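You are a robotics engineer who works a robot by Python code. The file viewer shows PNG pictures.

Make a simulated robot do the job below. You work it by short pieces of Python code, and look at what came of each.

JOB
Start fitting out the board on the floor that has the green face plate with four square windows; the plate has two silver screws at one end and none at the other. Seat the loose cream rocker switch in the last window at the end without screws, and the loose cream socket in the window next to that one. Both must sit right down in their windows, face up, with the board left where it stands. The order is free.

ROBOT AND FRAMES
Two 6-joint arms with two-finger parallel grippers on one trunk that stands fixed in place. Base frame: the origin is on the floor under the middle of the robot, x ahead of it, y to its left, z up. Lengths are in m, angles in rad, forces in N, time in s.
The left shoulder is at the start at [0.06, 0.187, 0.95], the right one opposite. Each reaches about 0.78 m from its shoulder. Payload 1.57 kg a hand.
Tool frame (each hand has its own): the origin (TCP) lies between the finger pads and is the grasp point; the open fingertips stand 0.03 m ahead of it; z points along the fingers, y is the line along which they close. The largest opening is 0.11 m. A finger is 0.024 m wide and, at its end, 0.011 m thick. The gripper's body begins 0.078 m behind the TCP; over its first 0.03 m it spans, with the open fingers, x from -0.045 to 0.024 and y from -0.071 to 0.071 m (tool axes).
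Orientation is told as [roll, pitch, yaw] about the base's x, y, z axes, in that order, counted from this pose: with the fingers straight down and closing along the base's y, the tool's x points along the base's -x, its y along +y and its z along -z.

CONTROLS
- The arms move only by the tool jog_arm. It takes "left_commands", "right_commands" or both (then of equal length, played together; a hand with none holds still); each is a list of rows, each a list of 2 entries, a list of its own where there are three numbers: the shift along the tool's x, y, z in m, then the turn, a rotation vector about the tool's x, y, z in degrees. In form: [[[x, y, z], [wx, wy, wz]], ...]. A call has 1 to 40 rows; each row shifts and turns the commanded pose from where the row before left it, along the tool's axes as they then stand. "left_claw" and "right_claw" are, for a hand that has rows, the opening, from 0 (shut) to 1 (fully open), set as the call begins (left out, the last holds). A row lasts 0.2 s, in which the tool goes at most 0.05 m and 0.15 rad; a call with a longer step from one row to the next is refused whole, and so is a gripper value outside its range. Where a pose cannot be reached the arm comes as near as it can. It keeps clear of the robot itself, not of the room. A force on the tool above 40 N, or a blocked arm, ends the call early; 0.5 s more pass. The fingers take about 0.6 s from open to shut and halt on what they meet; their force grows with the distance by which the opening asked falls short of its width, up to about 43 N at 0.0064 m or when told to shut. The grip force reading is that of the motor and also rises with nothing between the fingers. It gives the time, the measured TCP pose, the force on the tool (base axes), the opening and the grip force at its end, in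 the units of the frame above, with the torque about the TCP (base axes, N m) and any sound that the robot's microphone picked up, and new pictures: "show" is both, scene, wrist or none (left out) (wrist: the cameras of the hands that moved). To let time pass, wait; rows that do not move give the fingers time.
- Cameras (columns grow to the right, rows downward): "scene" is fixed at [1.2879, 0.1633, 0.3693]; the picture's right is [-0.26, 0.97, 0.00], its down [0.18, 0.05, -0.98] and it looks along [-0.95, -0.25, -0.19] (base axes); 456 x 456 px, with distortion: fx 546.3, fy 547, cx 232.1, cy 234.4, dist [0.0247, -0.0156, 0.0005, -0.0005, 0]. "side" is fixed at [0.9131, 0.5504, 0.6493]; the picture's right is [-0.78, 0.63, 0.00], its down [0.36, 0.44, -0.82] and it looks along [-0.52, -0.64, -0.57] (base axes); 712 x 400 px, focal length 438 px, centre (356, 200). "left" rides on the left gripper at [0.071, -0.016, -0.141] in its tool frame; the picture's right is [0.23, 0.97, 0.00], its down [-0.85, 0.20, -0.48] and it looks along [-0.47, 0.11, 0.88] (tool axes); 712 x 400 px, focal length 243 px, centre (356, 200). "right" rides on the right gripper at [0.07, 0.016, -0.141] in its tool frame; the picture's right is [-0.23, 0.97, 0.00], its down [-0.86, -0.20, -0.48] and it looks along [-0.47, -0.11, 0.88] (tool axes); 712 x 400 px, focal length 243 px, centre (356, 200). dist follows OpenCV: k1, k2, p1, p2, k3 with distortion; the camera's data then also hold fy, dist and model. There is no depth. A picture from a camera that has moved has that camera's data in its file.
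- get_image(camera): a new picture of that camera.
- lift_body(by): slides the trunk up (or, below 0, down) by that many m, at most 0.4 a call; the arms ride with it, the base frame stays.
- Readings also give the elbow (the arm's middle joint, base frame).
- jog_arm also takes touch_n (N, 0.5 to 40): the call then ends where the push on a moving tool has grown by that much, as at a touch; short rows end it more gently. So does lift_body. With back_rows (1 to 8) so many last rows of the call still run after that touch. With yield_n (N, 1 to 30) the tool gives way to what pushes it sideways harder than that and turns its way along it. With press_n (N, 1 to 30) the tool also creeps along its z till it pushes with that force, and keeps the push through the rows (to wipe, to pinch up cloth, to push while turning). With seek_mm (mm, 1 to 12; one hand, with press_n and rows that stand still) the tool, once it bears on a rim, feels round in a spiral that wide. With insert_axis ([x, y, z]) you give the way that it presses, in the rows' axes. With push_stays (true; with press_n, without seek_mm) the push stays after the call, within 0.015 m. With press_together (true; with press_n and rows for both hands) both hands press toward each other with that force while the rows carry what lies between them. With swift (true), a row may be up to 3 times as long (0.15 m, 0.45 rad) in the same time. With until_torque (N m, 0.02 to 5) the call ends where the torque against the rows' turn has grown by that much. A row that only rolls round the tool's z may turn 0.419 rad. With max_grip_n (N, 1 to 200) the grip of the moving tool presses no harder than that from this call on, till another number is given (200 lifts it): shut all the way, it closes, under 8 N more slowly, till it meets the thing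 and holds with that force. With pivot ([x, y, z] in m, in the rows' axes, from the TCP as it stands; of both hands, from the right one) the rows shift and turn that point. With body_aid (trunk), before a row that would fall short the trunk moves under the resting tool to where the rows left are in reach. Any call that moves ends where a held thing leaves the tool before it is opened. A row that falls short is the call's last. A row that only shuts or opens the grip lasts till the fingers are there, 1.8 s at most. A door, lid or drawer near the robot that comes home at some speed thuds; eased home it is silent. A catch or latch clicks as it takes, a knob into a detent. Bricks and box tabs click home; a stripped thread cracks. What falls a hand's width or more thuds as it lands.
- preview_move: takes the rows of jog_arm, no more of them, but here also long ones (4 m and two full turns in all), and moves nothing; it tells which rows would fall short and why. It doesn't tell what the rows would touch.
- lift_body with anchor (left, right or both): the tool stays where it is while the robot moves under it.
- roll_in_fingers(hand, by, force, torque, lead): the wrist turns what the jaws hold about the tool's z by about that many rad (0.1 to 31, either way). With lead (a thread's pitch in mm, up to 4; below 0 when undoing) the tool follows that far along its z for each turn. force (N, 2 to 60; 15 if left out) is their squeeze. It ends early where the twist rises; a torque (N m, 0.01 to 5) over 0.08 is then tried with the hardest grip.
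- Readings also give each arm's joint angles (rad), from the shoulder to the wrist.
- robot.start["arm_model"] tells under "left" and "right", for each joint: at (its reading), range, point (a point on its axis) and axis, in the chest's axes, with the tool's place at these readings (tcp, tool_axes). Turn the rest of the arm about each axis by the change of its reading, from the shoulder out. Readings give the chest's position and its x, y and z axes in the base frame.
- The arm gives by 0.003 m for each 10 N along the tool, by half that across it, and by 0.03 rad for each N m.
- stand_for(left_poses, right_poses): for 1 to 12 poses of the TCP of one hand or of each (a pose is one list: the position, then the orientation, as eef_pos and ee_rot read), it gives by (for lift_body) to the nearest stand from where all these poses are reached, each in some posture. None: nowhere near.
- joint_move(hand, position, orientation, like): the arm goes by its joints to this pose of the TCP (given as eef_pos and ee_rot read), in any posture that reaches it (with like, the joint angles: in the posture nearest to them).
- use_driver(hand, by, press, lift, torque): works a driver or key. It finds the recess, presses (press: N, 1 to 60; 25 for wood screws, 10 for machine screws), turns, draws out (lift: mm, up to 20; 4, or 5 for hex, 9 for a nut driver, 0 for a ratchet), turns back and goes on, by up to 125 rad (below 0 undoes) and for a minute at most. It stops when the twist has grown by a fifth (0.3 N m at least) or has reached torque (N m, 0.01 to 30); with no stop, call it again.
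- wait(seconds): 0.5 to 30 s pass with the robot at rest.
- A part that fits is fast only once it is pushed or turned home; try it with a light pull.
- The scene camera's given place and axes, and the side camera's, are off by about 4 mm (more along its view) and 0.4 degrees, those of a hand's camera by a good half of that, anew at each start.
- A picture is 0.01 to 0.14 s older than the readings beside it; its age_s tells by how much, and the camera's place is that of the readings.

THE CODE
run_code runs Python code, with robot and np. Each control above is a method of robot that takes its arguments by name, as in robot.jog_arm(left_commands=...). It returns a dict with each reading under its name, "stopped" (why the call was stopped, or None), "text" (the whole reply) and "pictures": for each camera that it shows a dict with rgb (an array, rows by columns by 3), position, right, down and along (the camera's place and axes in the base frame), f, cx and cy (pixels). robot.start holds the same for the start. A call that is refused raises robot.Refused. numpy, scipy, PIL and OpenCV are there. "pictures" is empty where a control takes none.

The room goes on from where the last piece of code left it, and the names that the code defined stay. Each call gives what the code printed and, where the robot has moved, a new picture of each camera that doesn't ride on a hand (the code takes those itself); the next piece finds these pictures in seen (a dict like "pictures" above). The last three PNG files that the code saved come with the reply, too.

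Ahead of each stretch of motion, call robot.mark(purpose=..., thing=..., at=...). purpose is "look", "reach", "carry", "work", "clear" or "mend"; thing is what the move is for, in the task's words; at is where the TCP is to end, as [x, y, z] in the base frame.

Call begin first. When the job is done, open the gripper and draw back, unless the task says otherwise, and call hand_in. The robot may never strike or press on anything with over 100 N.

Request:
begin()

```text
The code runs in /workdir/runs/start0.
time_s: 0.0
left_eef_pos: [0.3081, 0.1532, 0.4196]
left_ee_rot: [-0.001, 0.002, 0.0]
left_ft_force: [-0.4, 0.4, 0.4]
left_torque: [-0.03, 0.04, 0.02]
left_width: 0.1098
left_gripper_force: 0.1
left_joint angles: [-0.14, 1.588, 0.0, 1.824, 0.002, -0.269, 0.136]
left_elbow: [0.3432, 0.148, 0.914]
right_eef_pos: [0.4821, -0.2301, 0.4181]
right_ee_rot: [0.0, -0.001, -0.001]
right_ft_force: [-0.2, -0.4, 0.7]
right_torque: [-0.02, 0.01, 0.01]
right_width: 0.1101
right_gripper_force: 0.0
right_joint angles: [0.101, 1.751, 0.0, 0.901, 0.0, 0.49, -0.101]
right_elbow: [0.335, -0.2155, 0.8634]
trunk travel left (down, up): [-0.478, 0.512]
chest position: [0.0013, 0.0002, 0.9522]
chest axes: [[1.0, 0.0, -0.0009], [0.0, 1.0, 0.0001], [0.0009, -0.0001, 1.0]]
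at 0 s; pictures: scene, side
```

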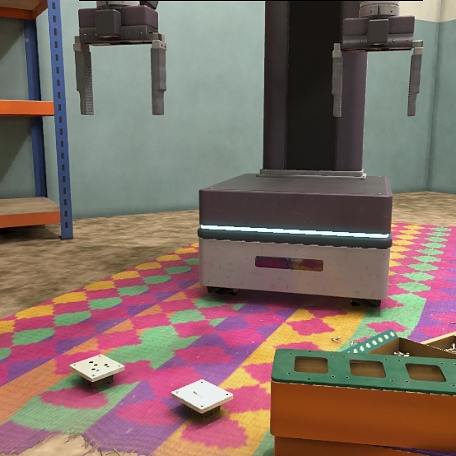

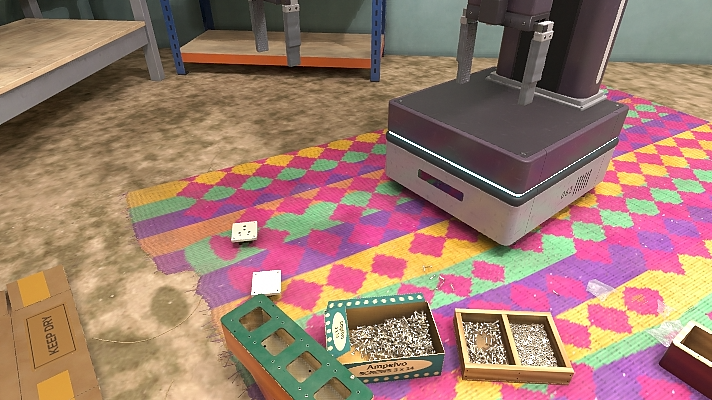

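```python
from PIL import Image
import cv2, json
print(robot.start.keys())
print(robot.start['arm_model'])
P={}
for c in ['scene','side','left','right']:
    r=robot.get_image(camera=c)
    P[c]=r['pictures'][c]
    print(c,{k:v for k,v in P[c].items() if k!='rgb'})
def save(a,name,s=1,box=None):
    im=Image.fromarray(a)
    if box: im=im.crop(box)
    im=im.resize((int(im.width*s),int(im.height*s)),Image.BICUBIC); im.save(name)
save(P['side']['rgb'],'a.png',5,(200,200,400,400))
save(P['left']['rgb'],'b.png',2)
save(P['right']['rgb'],'c.png',2)
```

```text
dict_keys(['stopped', 'text', 'time_s', 'left_eef_pos', 'left_ee_rot', 'left_ft_force', 'left_torque', 'left_width', 'left_gripper_force', 'left_joint angles', 'left_elbow', 'right_eef_pos', 'right_ee_rot', 'right_ft_force', 'right_torque', 'right_width', 'right_gripper_force', 'right_joint angles', 'right_elbow', 'trunk travel left (down, up)', 'chest position', 'chest axes', 'pictures', 'arm_model'])
{'left': {'at': [-0.13875, 1.58773, 0.0, 1.82369, 0.00227, -0.26948, 0.13666], 'range': [[-2.25147, 2.25147], [-0.31416, 2.70526], [0.0, 0.0], [0.03491, 2.56563], [-2.86234, 2.86234], [-0.95993, 2.00713], [-3.00197, 3.00197]], 'point': [[0.0592, 0.1875, -0.1019], [0.0592, 0.1875, -0.0019], [0.144, 0.1757, -0.0033], [0.3415, 0.1481, -0.0399], [0.3522, 0.1466, -0.1263], [0.3073, 0.1528, -0.291], [0.3073, 0.1529, -0.361]], 'axis': [[-0.0009, 0.0001, 1.0], [0.1384, 0.9904, 0.0], [0.0, 0.0, 0.0], [0.1384, 0.9904, 0.0], [0.2632, -0.0368, 0.964], [0.1363, 0.9907, 0.0006], [-0.0006, -0.0005, 1.0]], 'slides': [False, False, False, False, False, False, False], 'tcp': [0.3074, 0.153, -0.534], 'tool_axes': [[-1.0, 0.0001, -0.0006], [0.0001, 1.0, 0.0005], [0.0006, 0.0005, -1.0]]}, 'right': {'at': [0.10175, 1.75039, 0.0, 0.90024, -0.00017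, 0.49096, -0.10175], 'range': [[-2.25147, 2.25147], [-0.31416, 2.70526], [0.0, 0.0], [0.03491, 2.56563], [-2.86234, 2.86234], [-0.95993, 2.00713], [-3.00197, 3.00197]], 'point': [[0.0592, -0.1872, -0.1019], [0.0592, -0.1872, -0.0019], [0.1431, -0.1958, -0.0171], [0.3329, -0.2152, -0.0855], [0.4, -0.222, -0.1406], [0.4803, -0.2302, -0.2913], [0.4804, -0.2302, -0.3613]], 'axis': [[0.0009, -0.0001, -1.0], [0.1015, 0.9948, -0.0001], [0.0, 0.0, 0.0], [0.1015, 0.9948, -0.0001], [0.4698, -0.048, -0.8814], [0.1014, 0.9948, -0.0001], [0.0009, -0.0002, -1.0]], 'slides': [False, False, False, False, False, False, False], 'tcp': [0.4805, -0.2303, -0.5343], 'tool_axes': [[-1.0, -0.0001, -0.0009], [-0.0001, 1.0, -0.0002], [0.0009, -0.0002, -1.0]]}}
scene {'position': array([1.2879, 0.1633, 0.3693]), 'right': array([-0.2571,  0.9664,  0.    ]), 'down': array([ 0.1839,  0.0489, -0.9817]), 'along': array([-0.9487, -0.2524, -0.1903]), 'f': 546.3, 'cx': 232.1, 'cy': 234.4, 'fy': 547.0, 'dist': array([ 0.0247, -0.0156,  0.0005, -0.0005,  0.    ]), 'model': 'radial', 'age_s': 0.063}
side {'position': array([0.9131, 0.5504, 0.6493]), 'right': array([-0.7756,  0.6313,  0.    ]), 'down': array([ 0.3595,  0.4417, -0.822 ]), 'along': array([-0.5189, -0.6375, -0.5695]), 'f': 437.7, 'cx': 356.0, 'cy': 200.0, 'age_s': 0.107}
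left {'position': array([0.2382, 0.1367, 0.5599]), 'right': array([-2.278e-01,  9.737e-01, -3.000e-04]), 'down': array([0.8553, 0.2003, 0.4779]), 'along': array([ 0.4654,  0.1086, -0.8784]), 'f': 243.0, 'cx': 356.0, 'cy': 200.0, 'age_s': 0.014}
right {'position': array([ 0.4116, -0.2129,  0.5591]), 'right': array([0.2269, 0.9739, 0.001 ]), 'down': array([ 0.8556, -0.1997,  0.4777]), 'along': array([ 0.4653, -0.1076, -0.8786]), 'f': 243.0, 'cx': 356.0, 'cy': 200.0, 'age_s': 0.027}
at 0 s; pictures: a.png, b.png, c.png
```

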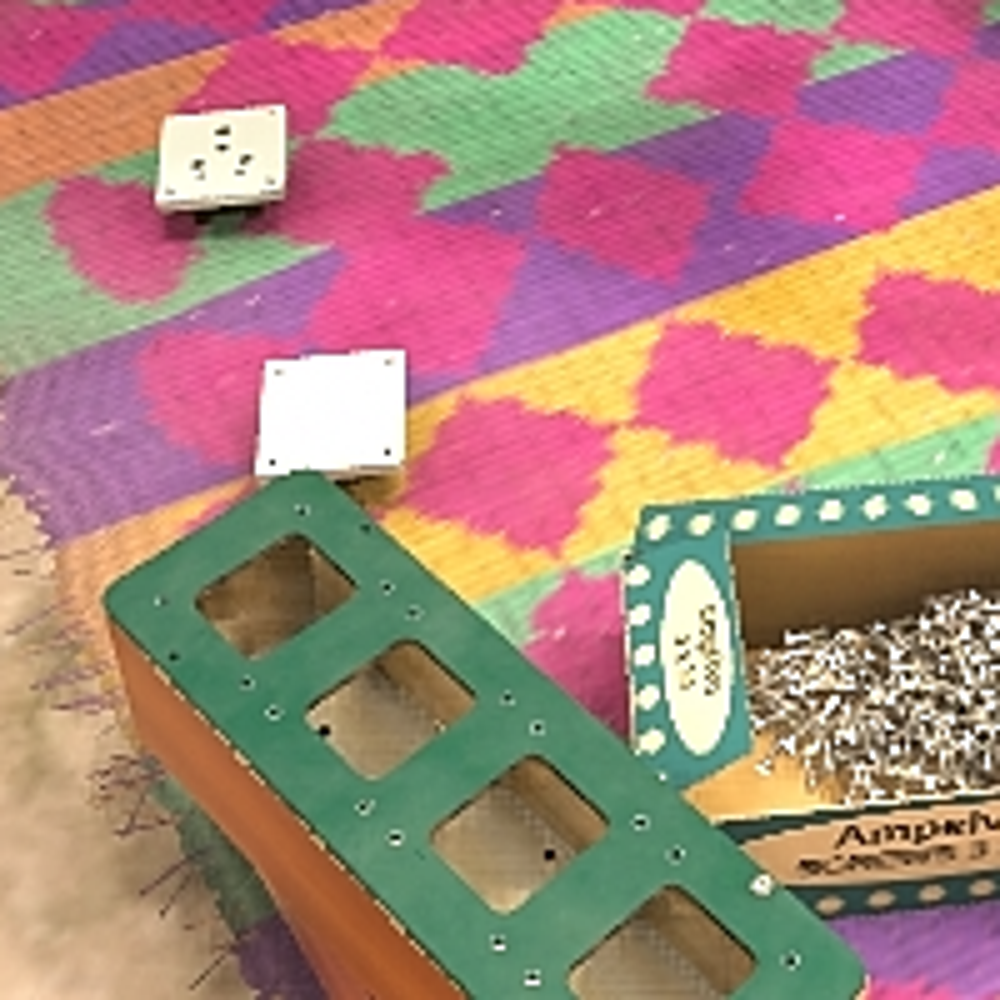

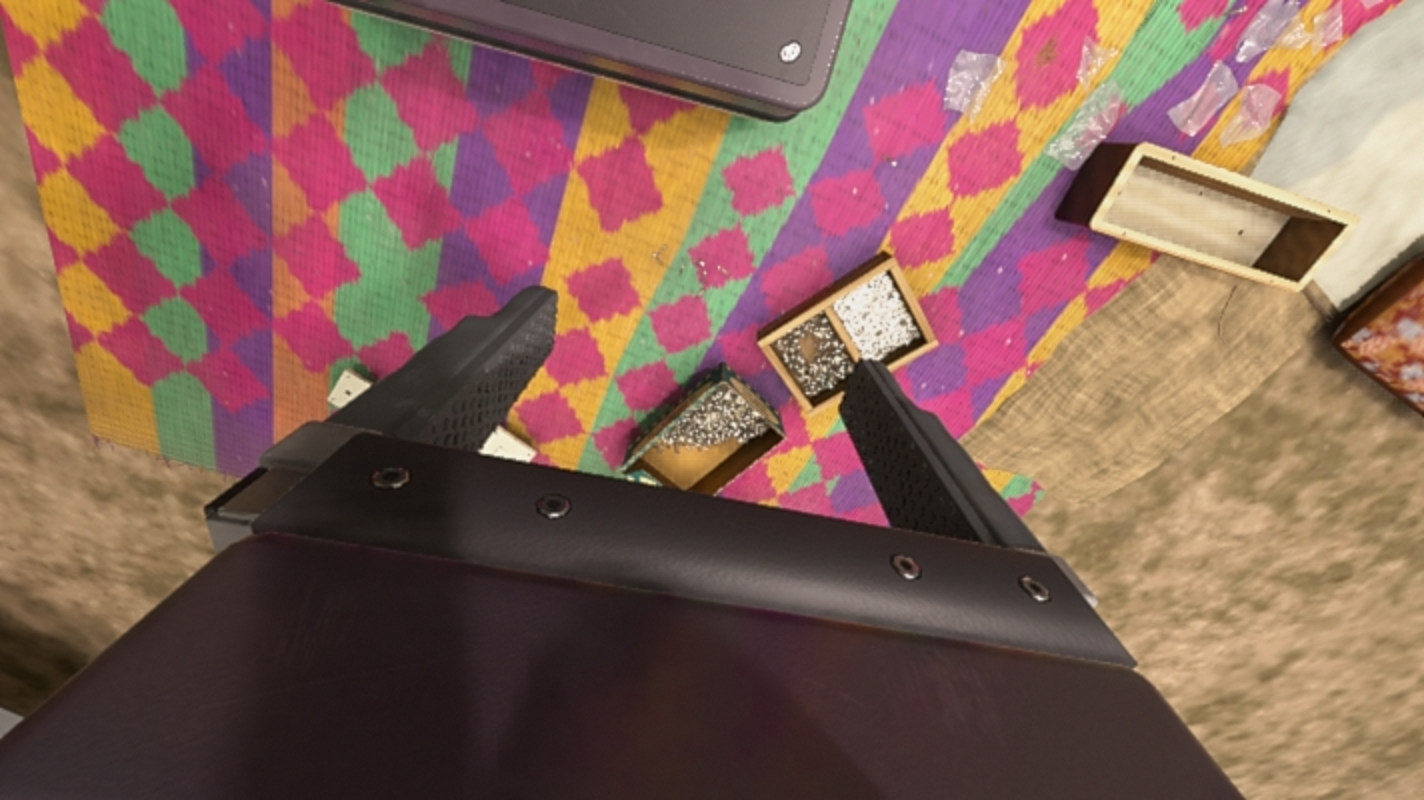

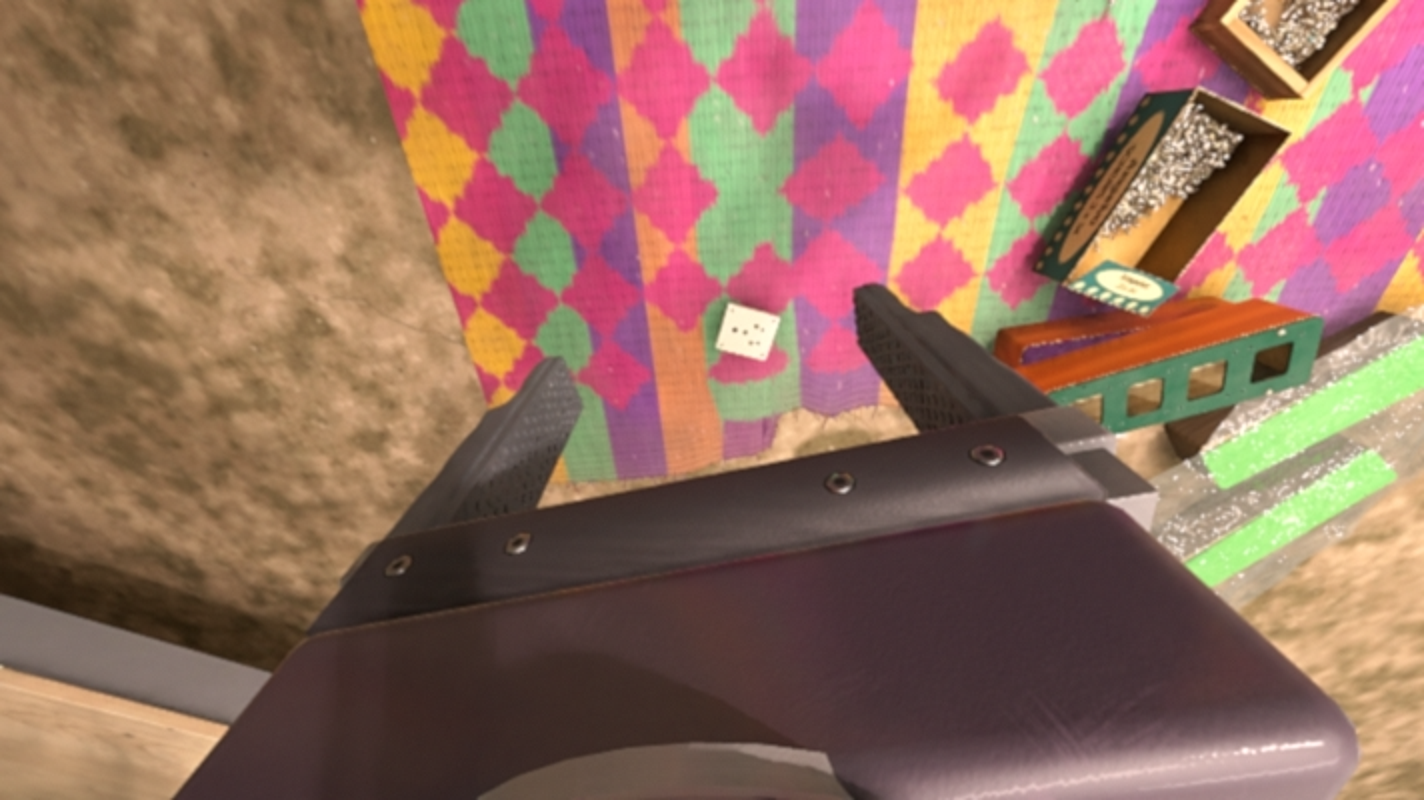

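```python
save(P['scene']['rgb'],'a.png',6,(50,330,250,440))
save(P['scene']['rgb'],'b.png',6,(256,320,456,456))
save(P['right']['rgb'],'c.png',6,(480,120,712,260))
```

```text
at 0 s; pictures: a.png, b.png, c.png
```

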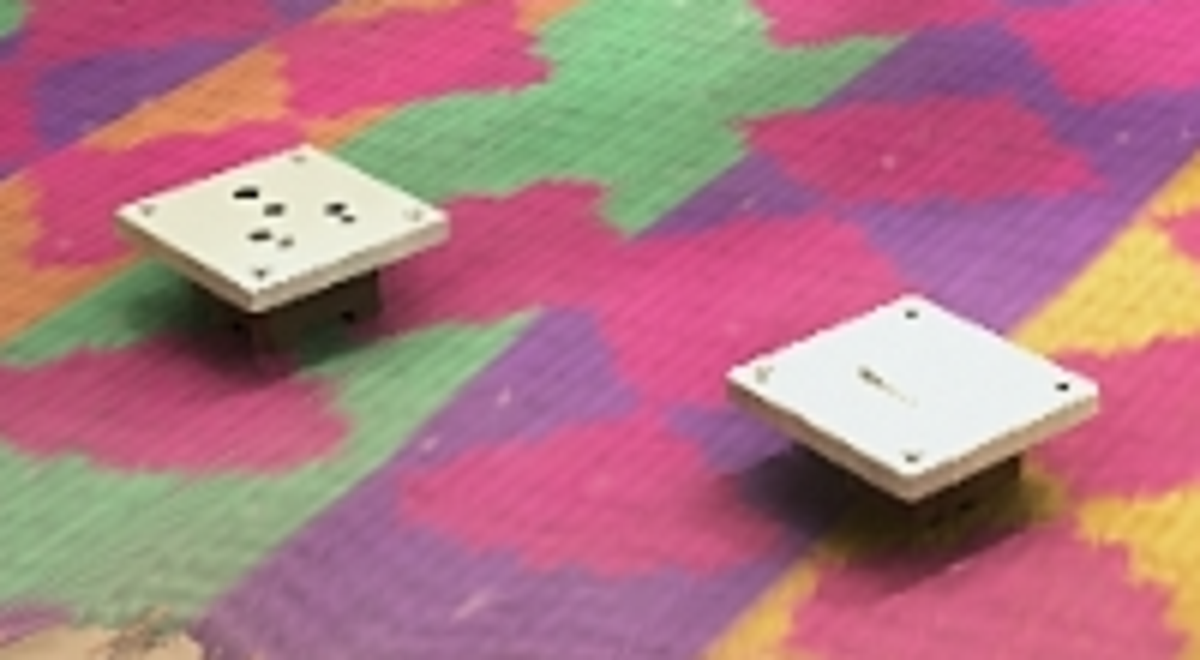

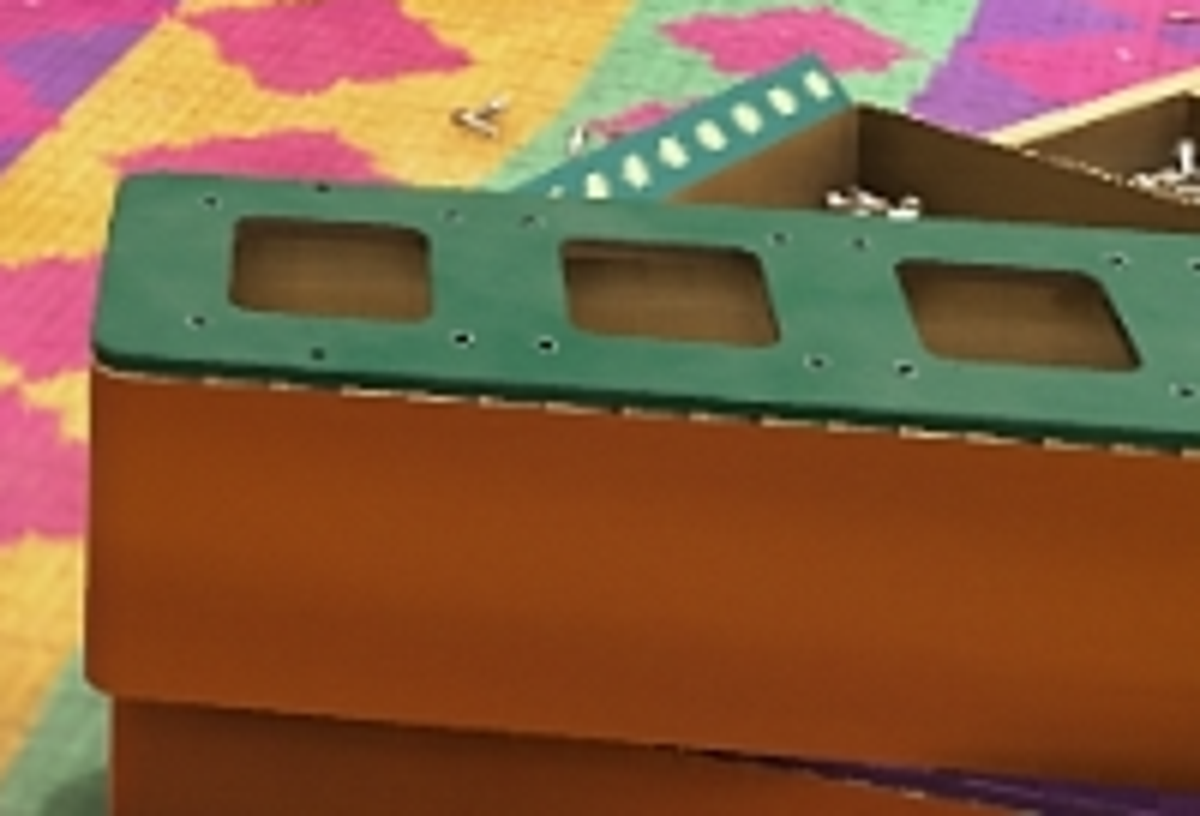

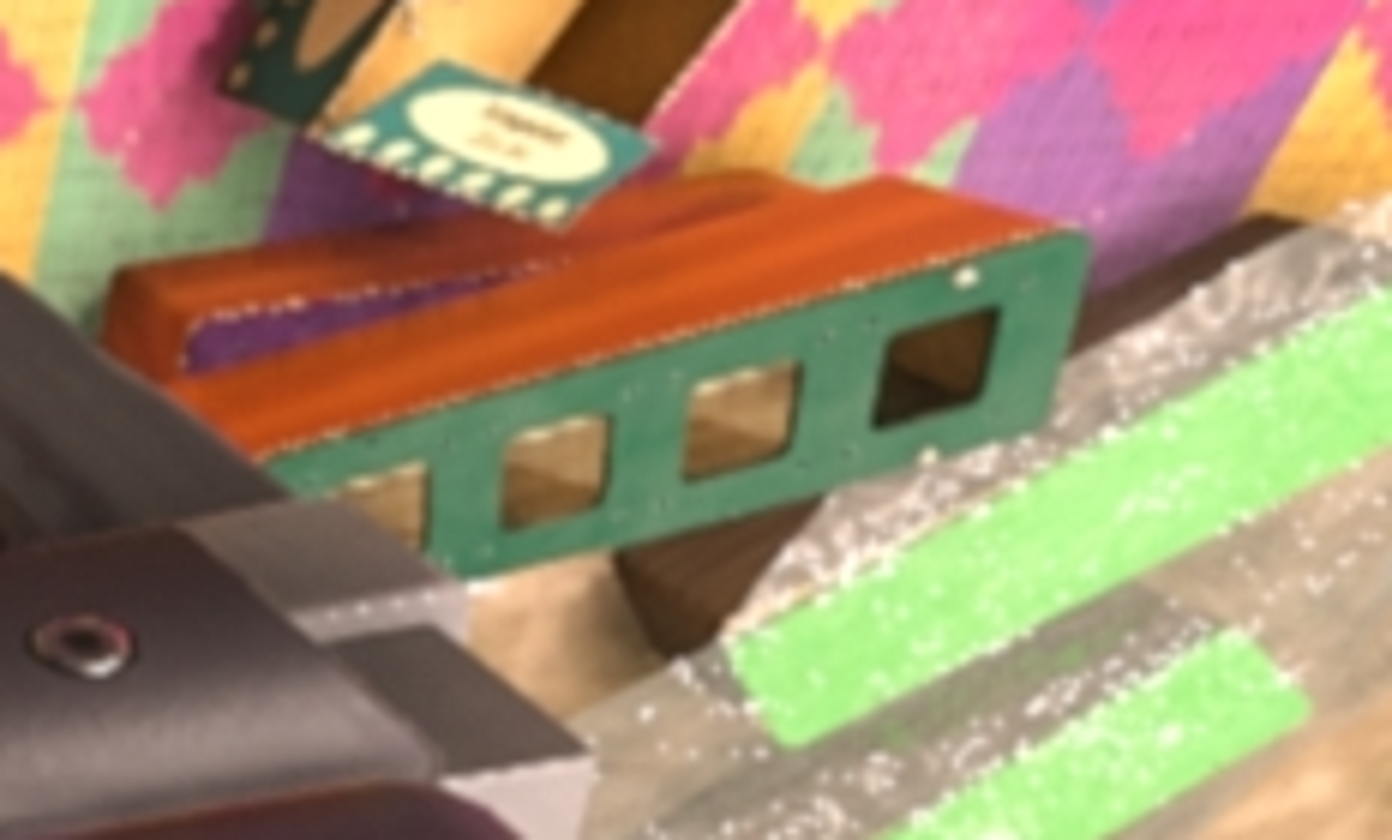

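```python
def ray(c,uv):
    u,v=uv
    if 'dist' in c:
        K=np.array([[c['f'],0,c['cx']],[0,c['fy'],c['cy']],[0,0,1]])
        x,y=cv2.undistortPoints(np.array([[[u,v]]],float),K,np.array(c['dist']))[0,0]
    else:
        x,y=(u-c['cx'])/c['f'],(v-c['cy'])/c['f']
    d=np.array(c['along'])+x*np.array(c['right'])+y*np.array(c['down'])
    return np.array(c['position']),d/np.linalg.norm(d)
def proj(c,p):
    p=np.atleast_2d(p)-c['position']
    X=p@c['right'];Y=p@c['down'];Z=p@c['along']
    x,y=X/Z,Y/Z
    if 'dist' in c:
        k1,k2,p1,p2,k3=c['dist'];r2=x*x+y*y;s=1+k1*r2+k2*r2**2+k3*r2**3
        x,y=x*s+2*p1*x*y+p2*(r2+2*x*x),y*s+p1*(r2+2*y*y)+2*p2*x*y
    return np.stack([c['cx']+c['f']*x,c['cy']+c.get('fy',c['f'])*y],-1)
def tri(obs):
    A=np.zeros((3,3));b=np.zeros(3);R=[ray(c,uv) for c,uv in obs]
    for o,d in R:
        M=np.eye(3)-np.outer(d,d);A+=M;b+=M@o
    p=np.linalg.solve(A,b)
    return p,[np.linalg.norm(np.cross(p-o,d)) for o,d in R]
def onz(c,uv,z):
    o,d=ray(c,uv);return o+d*(z-o[2])/d[2]
np.set_printoptions(precision=4,suppress=True)
sa=lambda x,y:(50+x/6,330+y/6)
sb=lambda x,y:(256+x/6,320+y/6)
sd=lambda x,y:(200+x/5,200+y/5)
D={'sock':([(115,212),(305,144),(449,213),(253,293)],[(163,116),(286,105),(286,193),(155,204)]),
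'sw':([(727,376),(911,293),(1099,385),(911,476)],[(264,358),(406,349),(405,466),(256,474)])}
for k,(a,b) in D.items():
    pts=[]
    for u,v in zip(a,b):
        p,e=tri([(P['scene'],sa(*u)),(P['side'],sd(*v))]);pts.append(p);print(k,p,np.array(e))
    pts=np.array(pts);print('ctr',pts.mean(0),[ (np.linalg.norm(pts[i]-pts[i-1]).round(4),np.degrees(np.arctan2(*(pts[i]-pts[i-1])[1::-1])).round(1)) for i in range(4)])
# holes in plate
H=[((211,202),(303,511)),((197,320),(160,601)),((451,215),(387,587)),((461,339),(247,683)),((529,220),(414,611)),((546,345),(273,712)),((780,238),(508,697)),((817,362),(364,806)),((859,243),(538,727)),((904,369),(395,837)),((1118,260),(640,821)),((1184,390),(498,942))]
HP=[]
for u,v in H:
    p,e=tri([(P['scene'],sb(*u)),(P['side'],sd(*v))]);HP.append(p);print(p,np.array(e))
HP=np.array(HP)
for i in range(3): print('win',HP[4*i:4*i+4].mean(0))
```

```text
sock [ 0.6274 -0.2558  0.0288] [0.0028 0.0028]
sock [ 0.5777 -0.2311  0.0272] [0.0039 0.0039]
sock [ 0.6085 -0.1754  0.0273] [0.0052 0.0052]
sock [ 0.6582 -0.2014  0.0282] [0.0034 0.0034]
ctr [ 0.6179 -0.216   0.0279] [(np.float64(0.0625), np.float64(-119.5)), (np.float64(0.0556), np.float64(153.6)), (np.float64(0.0637), np.float64(61.1)), (np.float64(0.0561), np.float64(-27.6))]
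sw [ 0.6677 -0.0826  0.0286] [0.0024 0.0024]
sw [ 0.6187 -0.0552  0.0268] [0.0043 0.0043]
sw [ 0.652 -0.001  0.027] [0.0052 0.0052]
sw [ 0.6997 -0.0294  0.0286] [0.0033 0.0033]
ctr [ 0.6595 -0.0421  0.0278] [(np.float64(0.062), np.float64(-121.1)), (np.float64(0.0561), np.float64(150.8)), (np.float64(0.0636), np.float64(58.4)), (np.float64(0.0556), np.float64(-30.8))]
[0.7286 0.0836 0.1254] [0.0034 0.0034]
[0.7801 0.0891 0.1266] [0.0034 0.0034]
[0.7236 0.1265 0.1255] [0.0037 0.0037]
[0.7736 0.1321 0.1256] [0.0033 0.0033]
[0.7222 0.14   0.1257] [0.0034 0.0034]
[0.7726 0.1459 0.1258] [0.0034 0.0034]
[0.7171 0.1836 0.1251] [0.0035 0.0035]
[0.7678 0.189  0.1258] [0.0038 0.0038]
[0.7159 0.1973 0.125 ] [0.0038 0.0038]
[0.7661 0.2026 0.1255] [0.0038 0.0038]
[0.7114 0.2406 0.1252] [0.0037 0.0037]
[0.761  0.2458 0.125 ] [0.0041 0.0041]
win [0.7515 0.1078 0.1258]
win [0.7449 0.1646 0.1256]
win [0.7386 0.2216 0.1252]
at 0 s; pictures: none, as the robot has not moved
```

```python
from scipy.spatial.transform import Rotation as Rot
from scipy.optimize import least_squares
AM=robot.start['arm_model']
R0=np.diag([-1.,1,-1])
def Rm(rpy): return Rot.from_euler('xyz',rpy).as_matrix()@R0
def rpy_of(R): return Rot.from_matrix(R@R0).as_euler('xyz')
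def fk(h,q,chest=np.array([0.0013,0.0002,0.9522]),all=False):
    m=AM[h];R=np.eye(3);t=np.zeros(3);pts=[]
    for i in range(7):
        a=np.array(m['axis'][i]);p=np.array(m['point'][i])
        pts.append(R@p+t+chest)
        if np.linalg.norm(a)<.5: continue
        Ri=Rot.from_rotvec(a/np.linalg.norm(a)*(q[i]-m['at'][i])).as_matrix()
        t=t+R@(p-Ri@p);R=R@Ri
    pos=R@np.array(m['tcp'])+t+chest;Rt=R@np.array(m['tool_axes']).T
    return (pos,Rt,np.array(pts)) if all else (pos,Rt)
for e in [0.035,0.1,0.2,0.3,0.4,0.5]:
    q=list(AM['left']['at']);q[3]=e
    p,R,pts=fk('left',q,all=True);print(e,np.linalg.norm(pts[5]-pts[1]),np.linalg.norm(pts[5]-p))
for uv in [(729,302),(780,316),(768,361),(716,347)]:
    print(onz(P['right'],(uv[0]/2,uv[1]/2),0.028))
def tz(yaw,tilt): return Rm([0,-np.radians(tilt),np.radians(yaw)])
print(tz(0,45))
for h,name,pt,yaw in [('left','w1',(0.7515,0.108,0.135),6.4),('left','w2',(0.745,0.165,0.135),6.4),('right','w1',(0.7515,0.108,0.135),6.4),('left','sw',(0.6595,-0.042,0.025),-31),('right','sw',(0.6595,-0.042,0.025),59),('right','sw',(0.6595,-0.042,0.025),-31),('left','so',(0.618,-0.216,0.025),-28),('right','so',(0.618,-0.216,0.025),-28),('right','so',(0.618,-0.216,0.025),62)]:
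    out=[]
    for t in [0,10,20,30,35,40,45,50,55,60,70]:
        R=tz(yaw,t);p=np.array(pt)-0.02*R[:,2]
        r=robot.stand_for(**{h+'_poses':[list(p)+list(rpy_of(R))]})
        out.append((t,r.get('by')))
    print(h,name,yaw,out)
print(r)
```

```text
0.035 0.5379438070606893 0.24300010288063684
0.1 0.5395291583553167 0.24300010288063678
0.2 0.5408595431248349 0.24300010288063673
0.3 0.540843439760786 0.24300010288063664
0.4 0.5394808889944824 0.24300010288063661
0.5 0.5367753374253218 0.24300010288063673
[ 0.5754 -0.231   0.028 ]
[ 0.6046 -0.178   0.028 ]
[ 0.6565 -0.2009  0.028 ]
[ 0.6249 -0.2573  0.028 ]
[[-0.7071  0.      0.7071]
 [ 0.      1.      0.    ]
 [-0.7071  0.     -0.7071]]
left w1 6.4 [(0, None), (10, None), (20, None), (30, None), (35, None), (40, None), (45, None), (50, None), (55, None), (60, None), (70, None)]
left w2 6.4 [(0, None), (10, None), (20, None), (30, None), (35, None), (40, None), (45, None), (50, None), (55, None), (60, None), (70, None)]
right w1 6.4 [(0, None), (10, None), (20, None), (30, None), (35, None), (40, None), (45, None), (50, None), (55, None), (60, None), (70, None)]
left sw -31 [(0, None), (10, None), (20, None), (30, None), (35, None), (40, None), (45, None), (50, None), (55, None), (60, None), (70, None)]
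right sw 59 [(0, None), (10, None), (20, None), (30, None), (35, None), (40, None), (45, None), (50, None), (55, None), (60, None), (70, None)]
right sw -31 [(0, None), (10, None), (20, None), (30, None), (35, None), (40, None), (45, None), (50, None), (55, None), (60, None), (70, None)]
left so -28 [(0, None), (10, None), (20, None), (30, None), (35, None), (40, None), (45, None), (50, None), (55, None), (60, None), (70, None)]
right so -28 [(0, None), (10, None), (20, None), (30, None), (35, None), (40, None), (45, None), (50, None), (55, None), (60, None), (70, None)]
right so 62 [(0, None), (10, None), (20, None), (30, None), (35, None), (40, None), (45, None), (50, None), (55, None), (60, None), (70, None)]
{'stopped': None, 'text': 'by: None', 'by': None, 'pictures': {}}
at 0 s; pictures: scene, side
```

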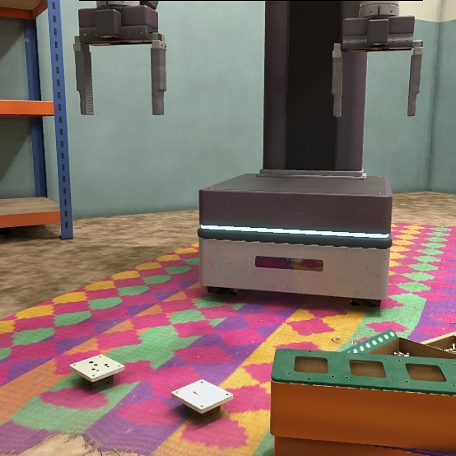

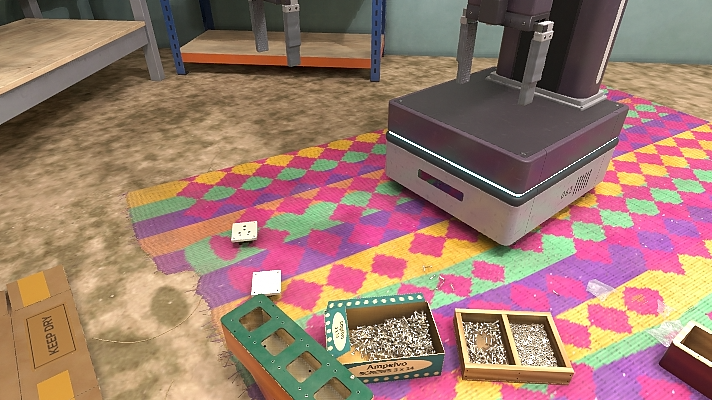

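```python
for p in [(0.3,0.15,0.4),(0.4,0.15,0.1),(0.4,0.15,0.03),(0.5,0.15,0.03),(0.55,0.15,0.03),(0.55,0.15,0.13),(0.6,0.15,0.13),(0.65,0.15,0.13),(0.7,0.15,0.13),(0.72,0.15,0.15)]:
    print(p,[(t,robot.stand_for(left_poses=[list(p)+list(rpy_of(tz(0,t)))])['by']) for t in [0,20,40,50,60,70]])
def ik(h,p,R,cz,q0=None,n=1):
    m=AM[h];idx=[0,1,3,4,5,6];lo=np.array(m['range'])[idx,0];hi=np.array(m['range'])[idx,1]
    ch=np.array([0.0013,0.0002,cz])
    def f(x):
        q=np.zeros(7);q[idx]=x;pp,RR=fk(h,q,ch)
        return np.r_[pp-p,0.2*Rot.from_matrix(RR@R.T).as_rotvec()]
    best=None;rng=np.random.default_rng(0)
    for k in range(n):
        x0=np.array(q0 if q0 is not None else m['at'])[idx] if k==0 else rng.uniform(lo,hi)
        s=least_squares(f,np.clip(x0,lo+1e-4,hi-1e-4),bounds=(lo,hi))
        if best is None or s.cost<best.cost-1e-10: best=s
        if best.cost<1e-9: break
    q=np.zeros(7);q[idx]=best.x
    return q,np.sqrt(2*best.cost)
SH={'left':np.array([0.0605,0.1877,0.4723]),'right':np.array([0.0605,-0.187,0.4723])}
for h,name,pt,yaw in [('left','w1',(0.7515,0.108,0.135),6.4),('left','w2',(0.745,0.165,0.135),6.4),('right','w1',(0.7515,0.108,0.135),6.4),('left','sw',(0.6595,-0.042,0.025),-31),('right','sw',(0.6595,-0.042,0.025),59),('right','sw',(0.6595,-0.042,0.025),-31),('left','so',(0.618,-0.216,0.025),-28),('right','so',(0.618,-0.216,0.025),-28),('right','so',(0.618,-0.216,0.025),62)]:
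    print(h,name,yaw,[(t,round(float(np.linalg.norm(np.array(pt)-0.263*tz(yaw,t)[:,2]-SH[h])),3)) for t in [0,10,20,30,40,45,50,55,60,70]])
```

```text
(0.3, 0.15, 0.4) [(0, 0.0), (20, 0.0), (40, None), (50, None), (60, -0.1), (70, -0.1)]
(0.4, 0.15, 0.1) [(0, -0.4), (20, -0.3), (40, None), (50, None), (60, None), (70, None)]
(0.4, 0.15, 0.03) [(0, -0.4), (20, -0.4), (40, None), (50, None), (60, None), (70, None)]
(0.5, 0.15, 0.03) [(0, None), (20, -0.4), (40, -0.4), (50, None), (60, None), (70, None)]
(0.55, 0.15, 0.03) [(0, None), (20, -0.4), (40, -0.4), (50, -0.4), (60, None), (70, None)]
(0.55, 0.15, 0.13) [(0, None), (20, -0.4), (40, -0.4), (50, -0.4), (60, None), (70, None)]
(0.6, 0.15, 0.13) [(0, None), (20, -0.4), (40, -0.4), (50, -0.4), (60, None), (70, None)]
(0.65, 0.15, 0.13) [(0, None), (20, None), (40, -0.4), (50, -0.4), (60, -0.4), (70, None)]
(0.7, 0.15, 0.13) [(0, None), (20, None), (40, None), (50, None), (60, None), (70, None)]
(0.72, 0.15, 0.15) [(0, None), (20, None), (40, None), (50, None), (60, None), (70, None)]
left w1 6.4 [(0, 0.7), (10, 0.656), (20, 0.615), (30, 0.579), (40, 0.549), (45, 0.538), (50, 0.529), (55, 0.522), (60, 0.519), (70, 0.521)]
left w2 6.4 [(0, 0.689), (10, 0.644), (20, 0.603), (30, 0.566), (40, 0.536), (45, 0.524), (50, 0.515), (55, 0.508), (60, 0.505), (70, 0.506)]
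right w1 6.4 [(0, 0.755), (10, 0.712), (20, 0.672), (30, 0.636), (40, 0.607), (45, 0.595), (50, 0.586), (55, 0.579), (60, 0.575), (70, 0.575)]
left sw -31 [(0, 0.667), (10, 0.626), (20, 0.588), (30, 0.558), (40, 0.536), (45, 0.529), (50, 0.524), (55, 0.523), (60, 0.525), (70, 0.537)]
right sw 59 [(0, 0.643), (10, 0.615), (20, 0.592), (30, 0.576), (40, 0.568), (45, 0.567), (50, 0.569), (55, 0.572), (60, 0.578), (70, 0.596)]
right sw -31 [(0, 0.643), (10, 0.614), (20, 0.591), (30, 0.574), (40, 0.566), (45, 0.565), (50, 0.567), (55, 0.57), (60, 0.576), (70, 0.593)]
left so -28 [(0, 0.713), (10, 0.67), (20, 0.632), (30, 0.6), (40, 0.576), (45, 0.568), (50, 0.563), (55, 0.561), (60, 0.561), (70, 0.571)]
right so -28 [(0, 0.588), (10, 0.55), (20, 0.518), (30, 0.494), (40, 0.479), (45, 0.476), (50, 0.475), (55, 0.477), (60, 0.483), (70, 0.5)]
right so 62 [(0, 0.588), (10, 0.572), (20, 0.563), (30, 0.561), (40, 0.566), (45, 0.572), (50, 0.578), (55, 0.587), (60, 0.596), (70, 0.619)]
at 0 s; pictures: scene, side
```

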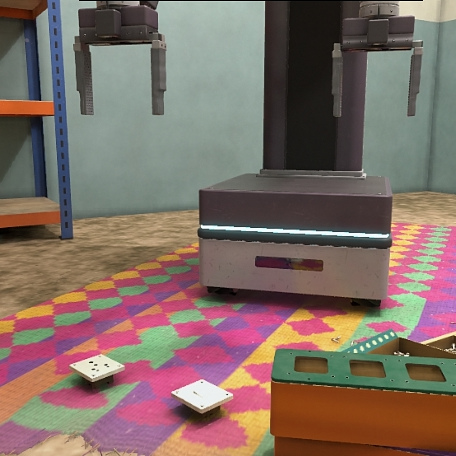

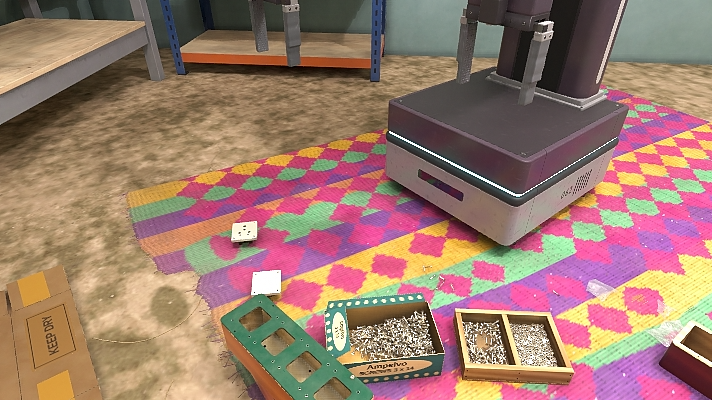

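```python
def ortho(c,z,x0,x1,y0,y1,res):
    xs=np.arange(x1,x0,-res)-res/2;ys=np.arange(y1,y0,-res)-res/2
    X,Y=np.meshgrid(xs,ys,indexing='ij')
    pts=np.stack([X,Y,np.full_like(X,z)],-1).reshape(-1,3)
    uv=proj(c,pts).reshape(*X.shape,2).astype(np.float32)-0.5
    bad=((pts-c['position'])@c['along']).reshape(X.shape)<0.01
    uv[bad]=-10
    return cv2.remap(c['rgb'],uv[...,0],uv[...,1],cv2.INTER_CUBIC)
O={k:ortho(P[k],0.002,0.2,0.85,-0.4,0.4,0.001) for k in P}
def grid(im,x1,y1,res,step=0.1):
    im=im.copy()
    for x in np.arange(0,1.01,step):
        r=int(round((x1-x)/res));cv2.line(im,(0,r),(im.shape[1],r),(255,255,255),1);cv2.putText(im,'%.2f'%x,(2,r-2),0,.45,(255,255,255))
    for y in np.arange(-.5,.51,step):
        r=int(round((y1-y)/res));cv2.line(im,(r,0),(r,im.shape[0]),(255,255,255),1);cv2.putText(im,'%.2f'%y,(r+2,12),0,.45,(255,255,255))
    return im
G={k:grid(O[k],.85,.4,.001) for k in O}
save(np.vstack([np.hstack([G['scene'],G['side']]),np.hstack([G['left'],G['right']])]),'a.png')
save(P['side']['rgb'],'b.png',4,(230,0,580,120))
save(P['scene']['rgb'],'c.png',4,(60,0,440,130))
```

```text
at 0 s; pictures: a.png, b.png, c.png
```

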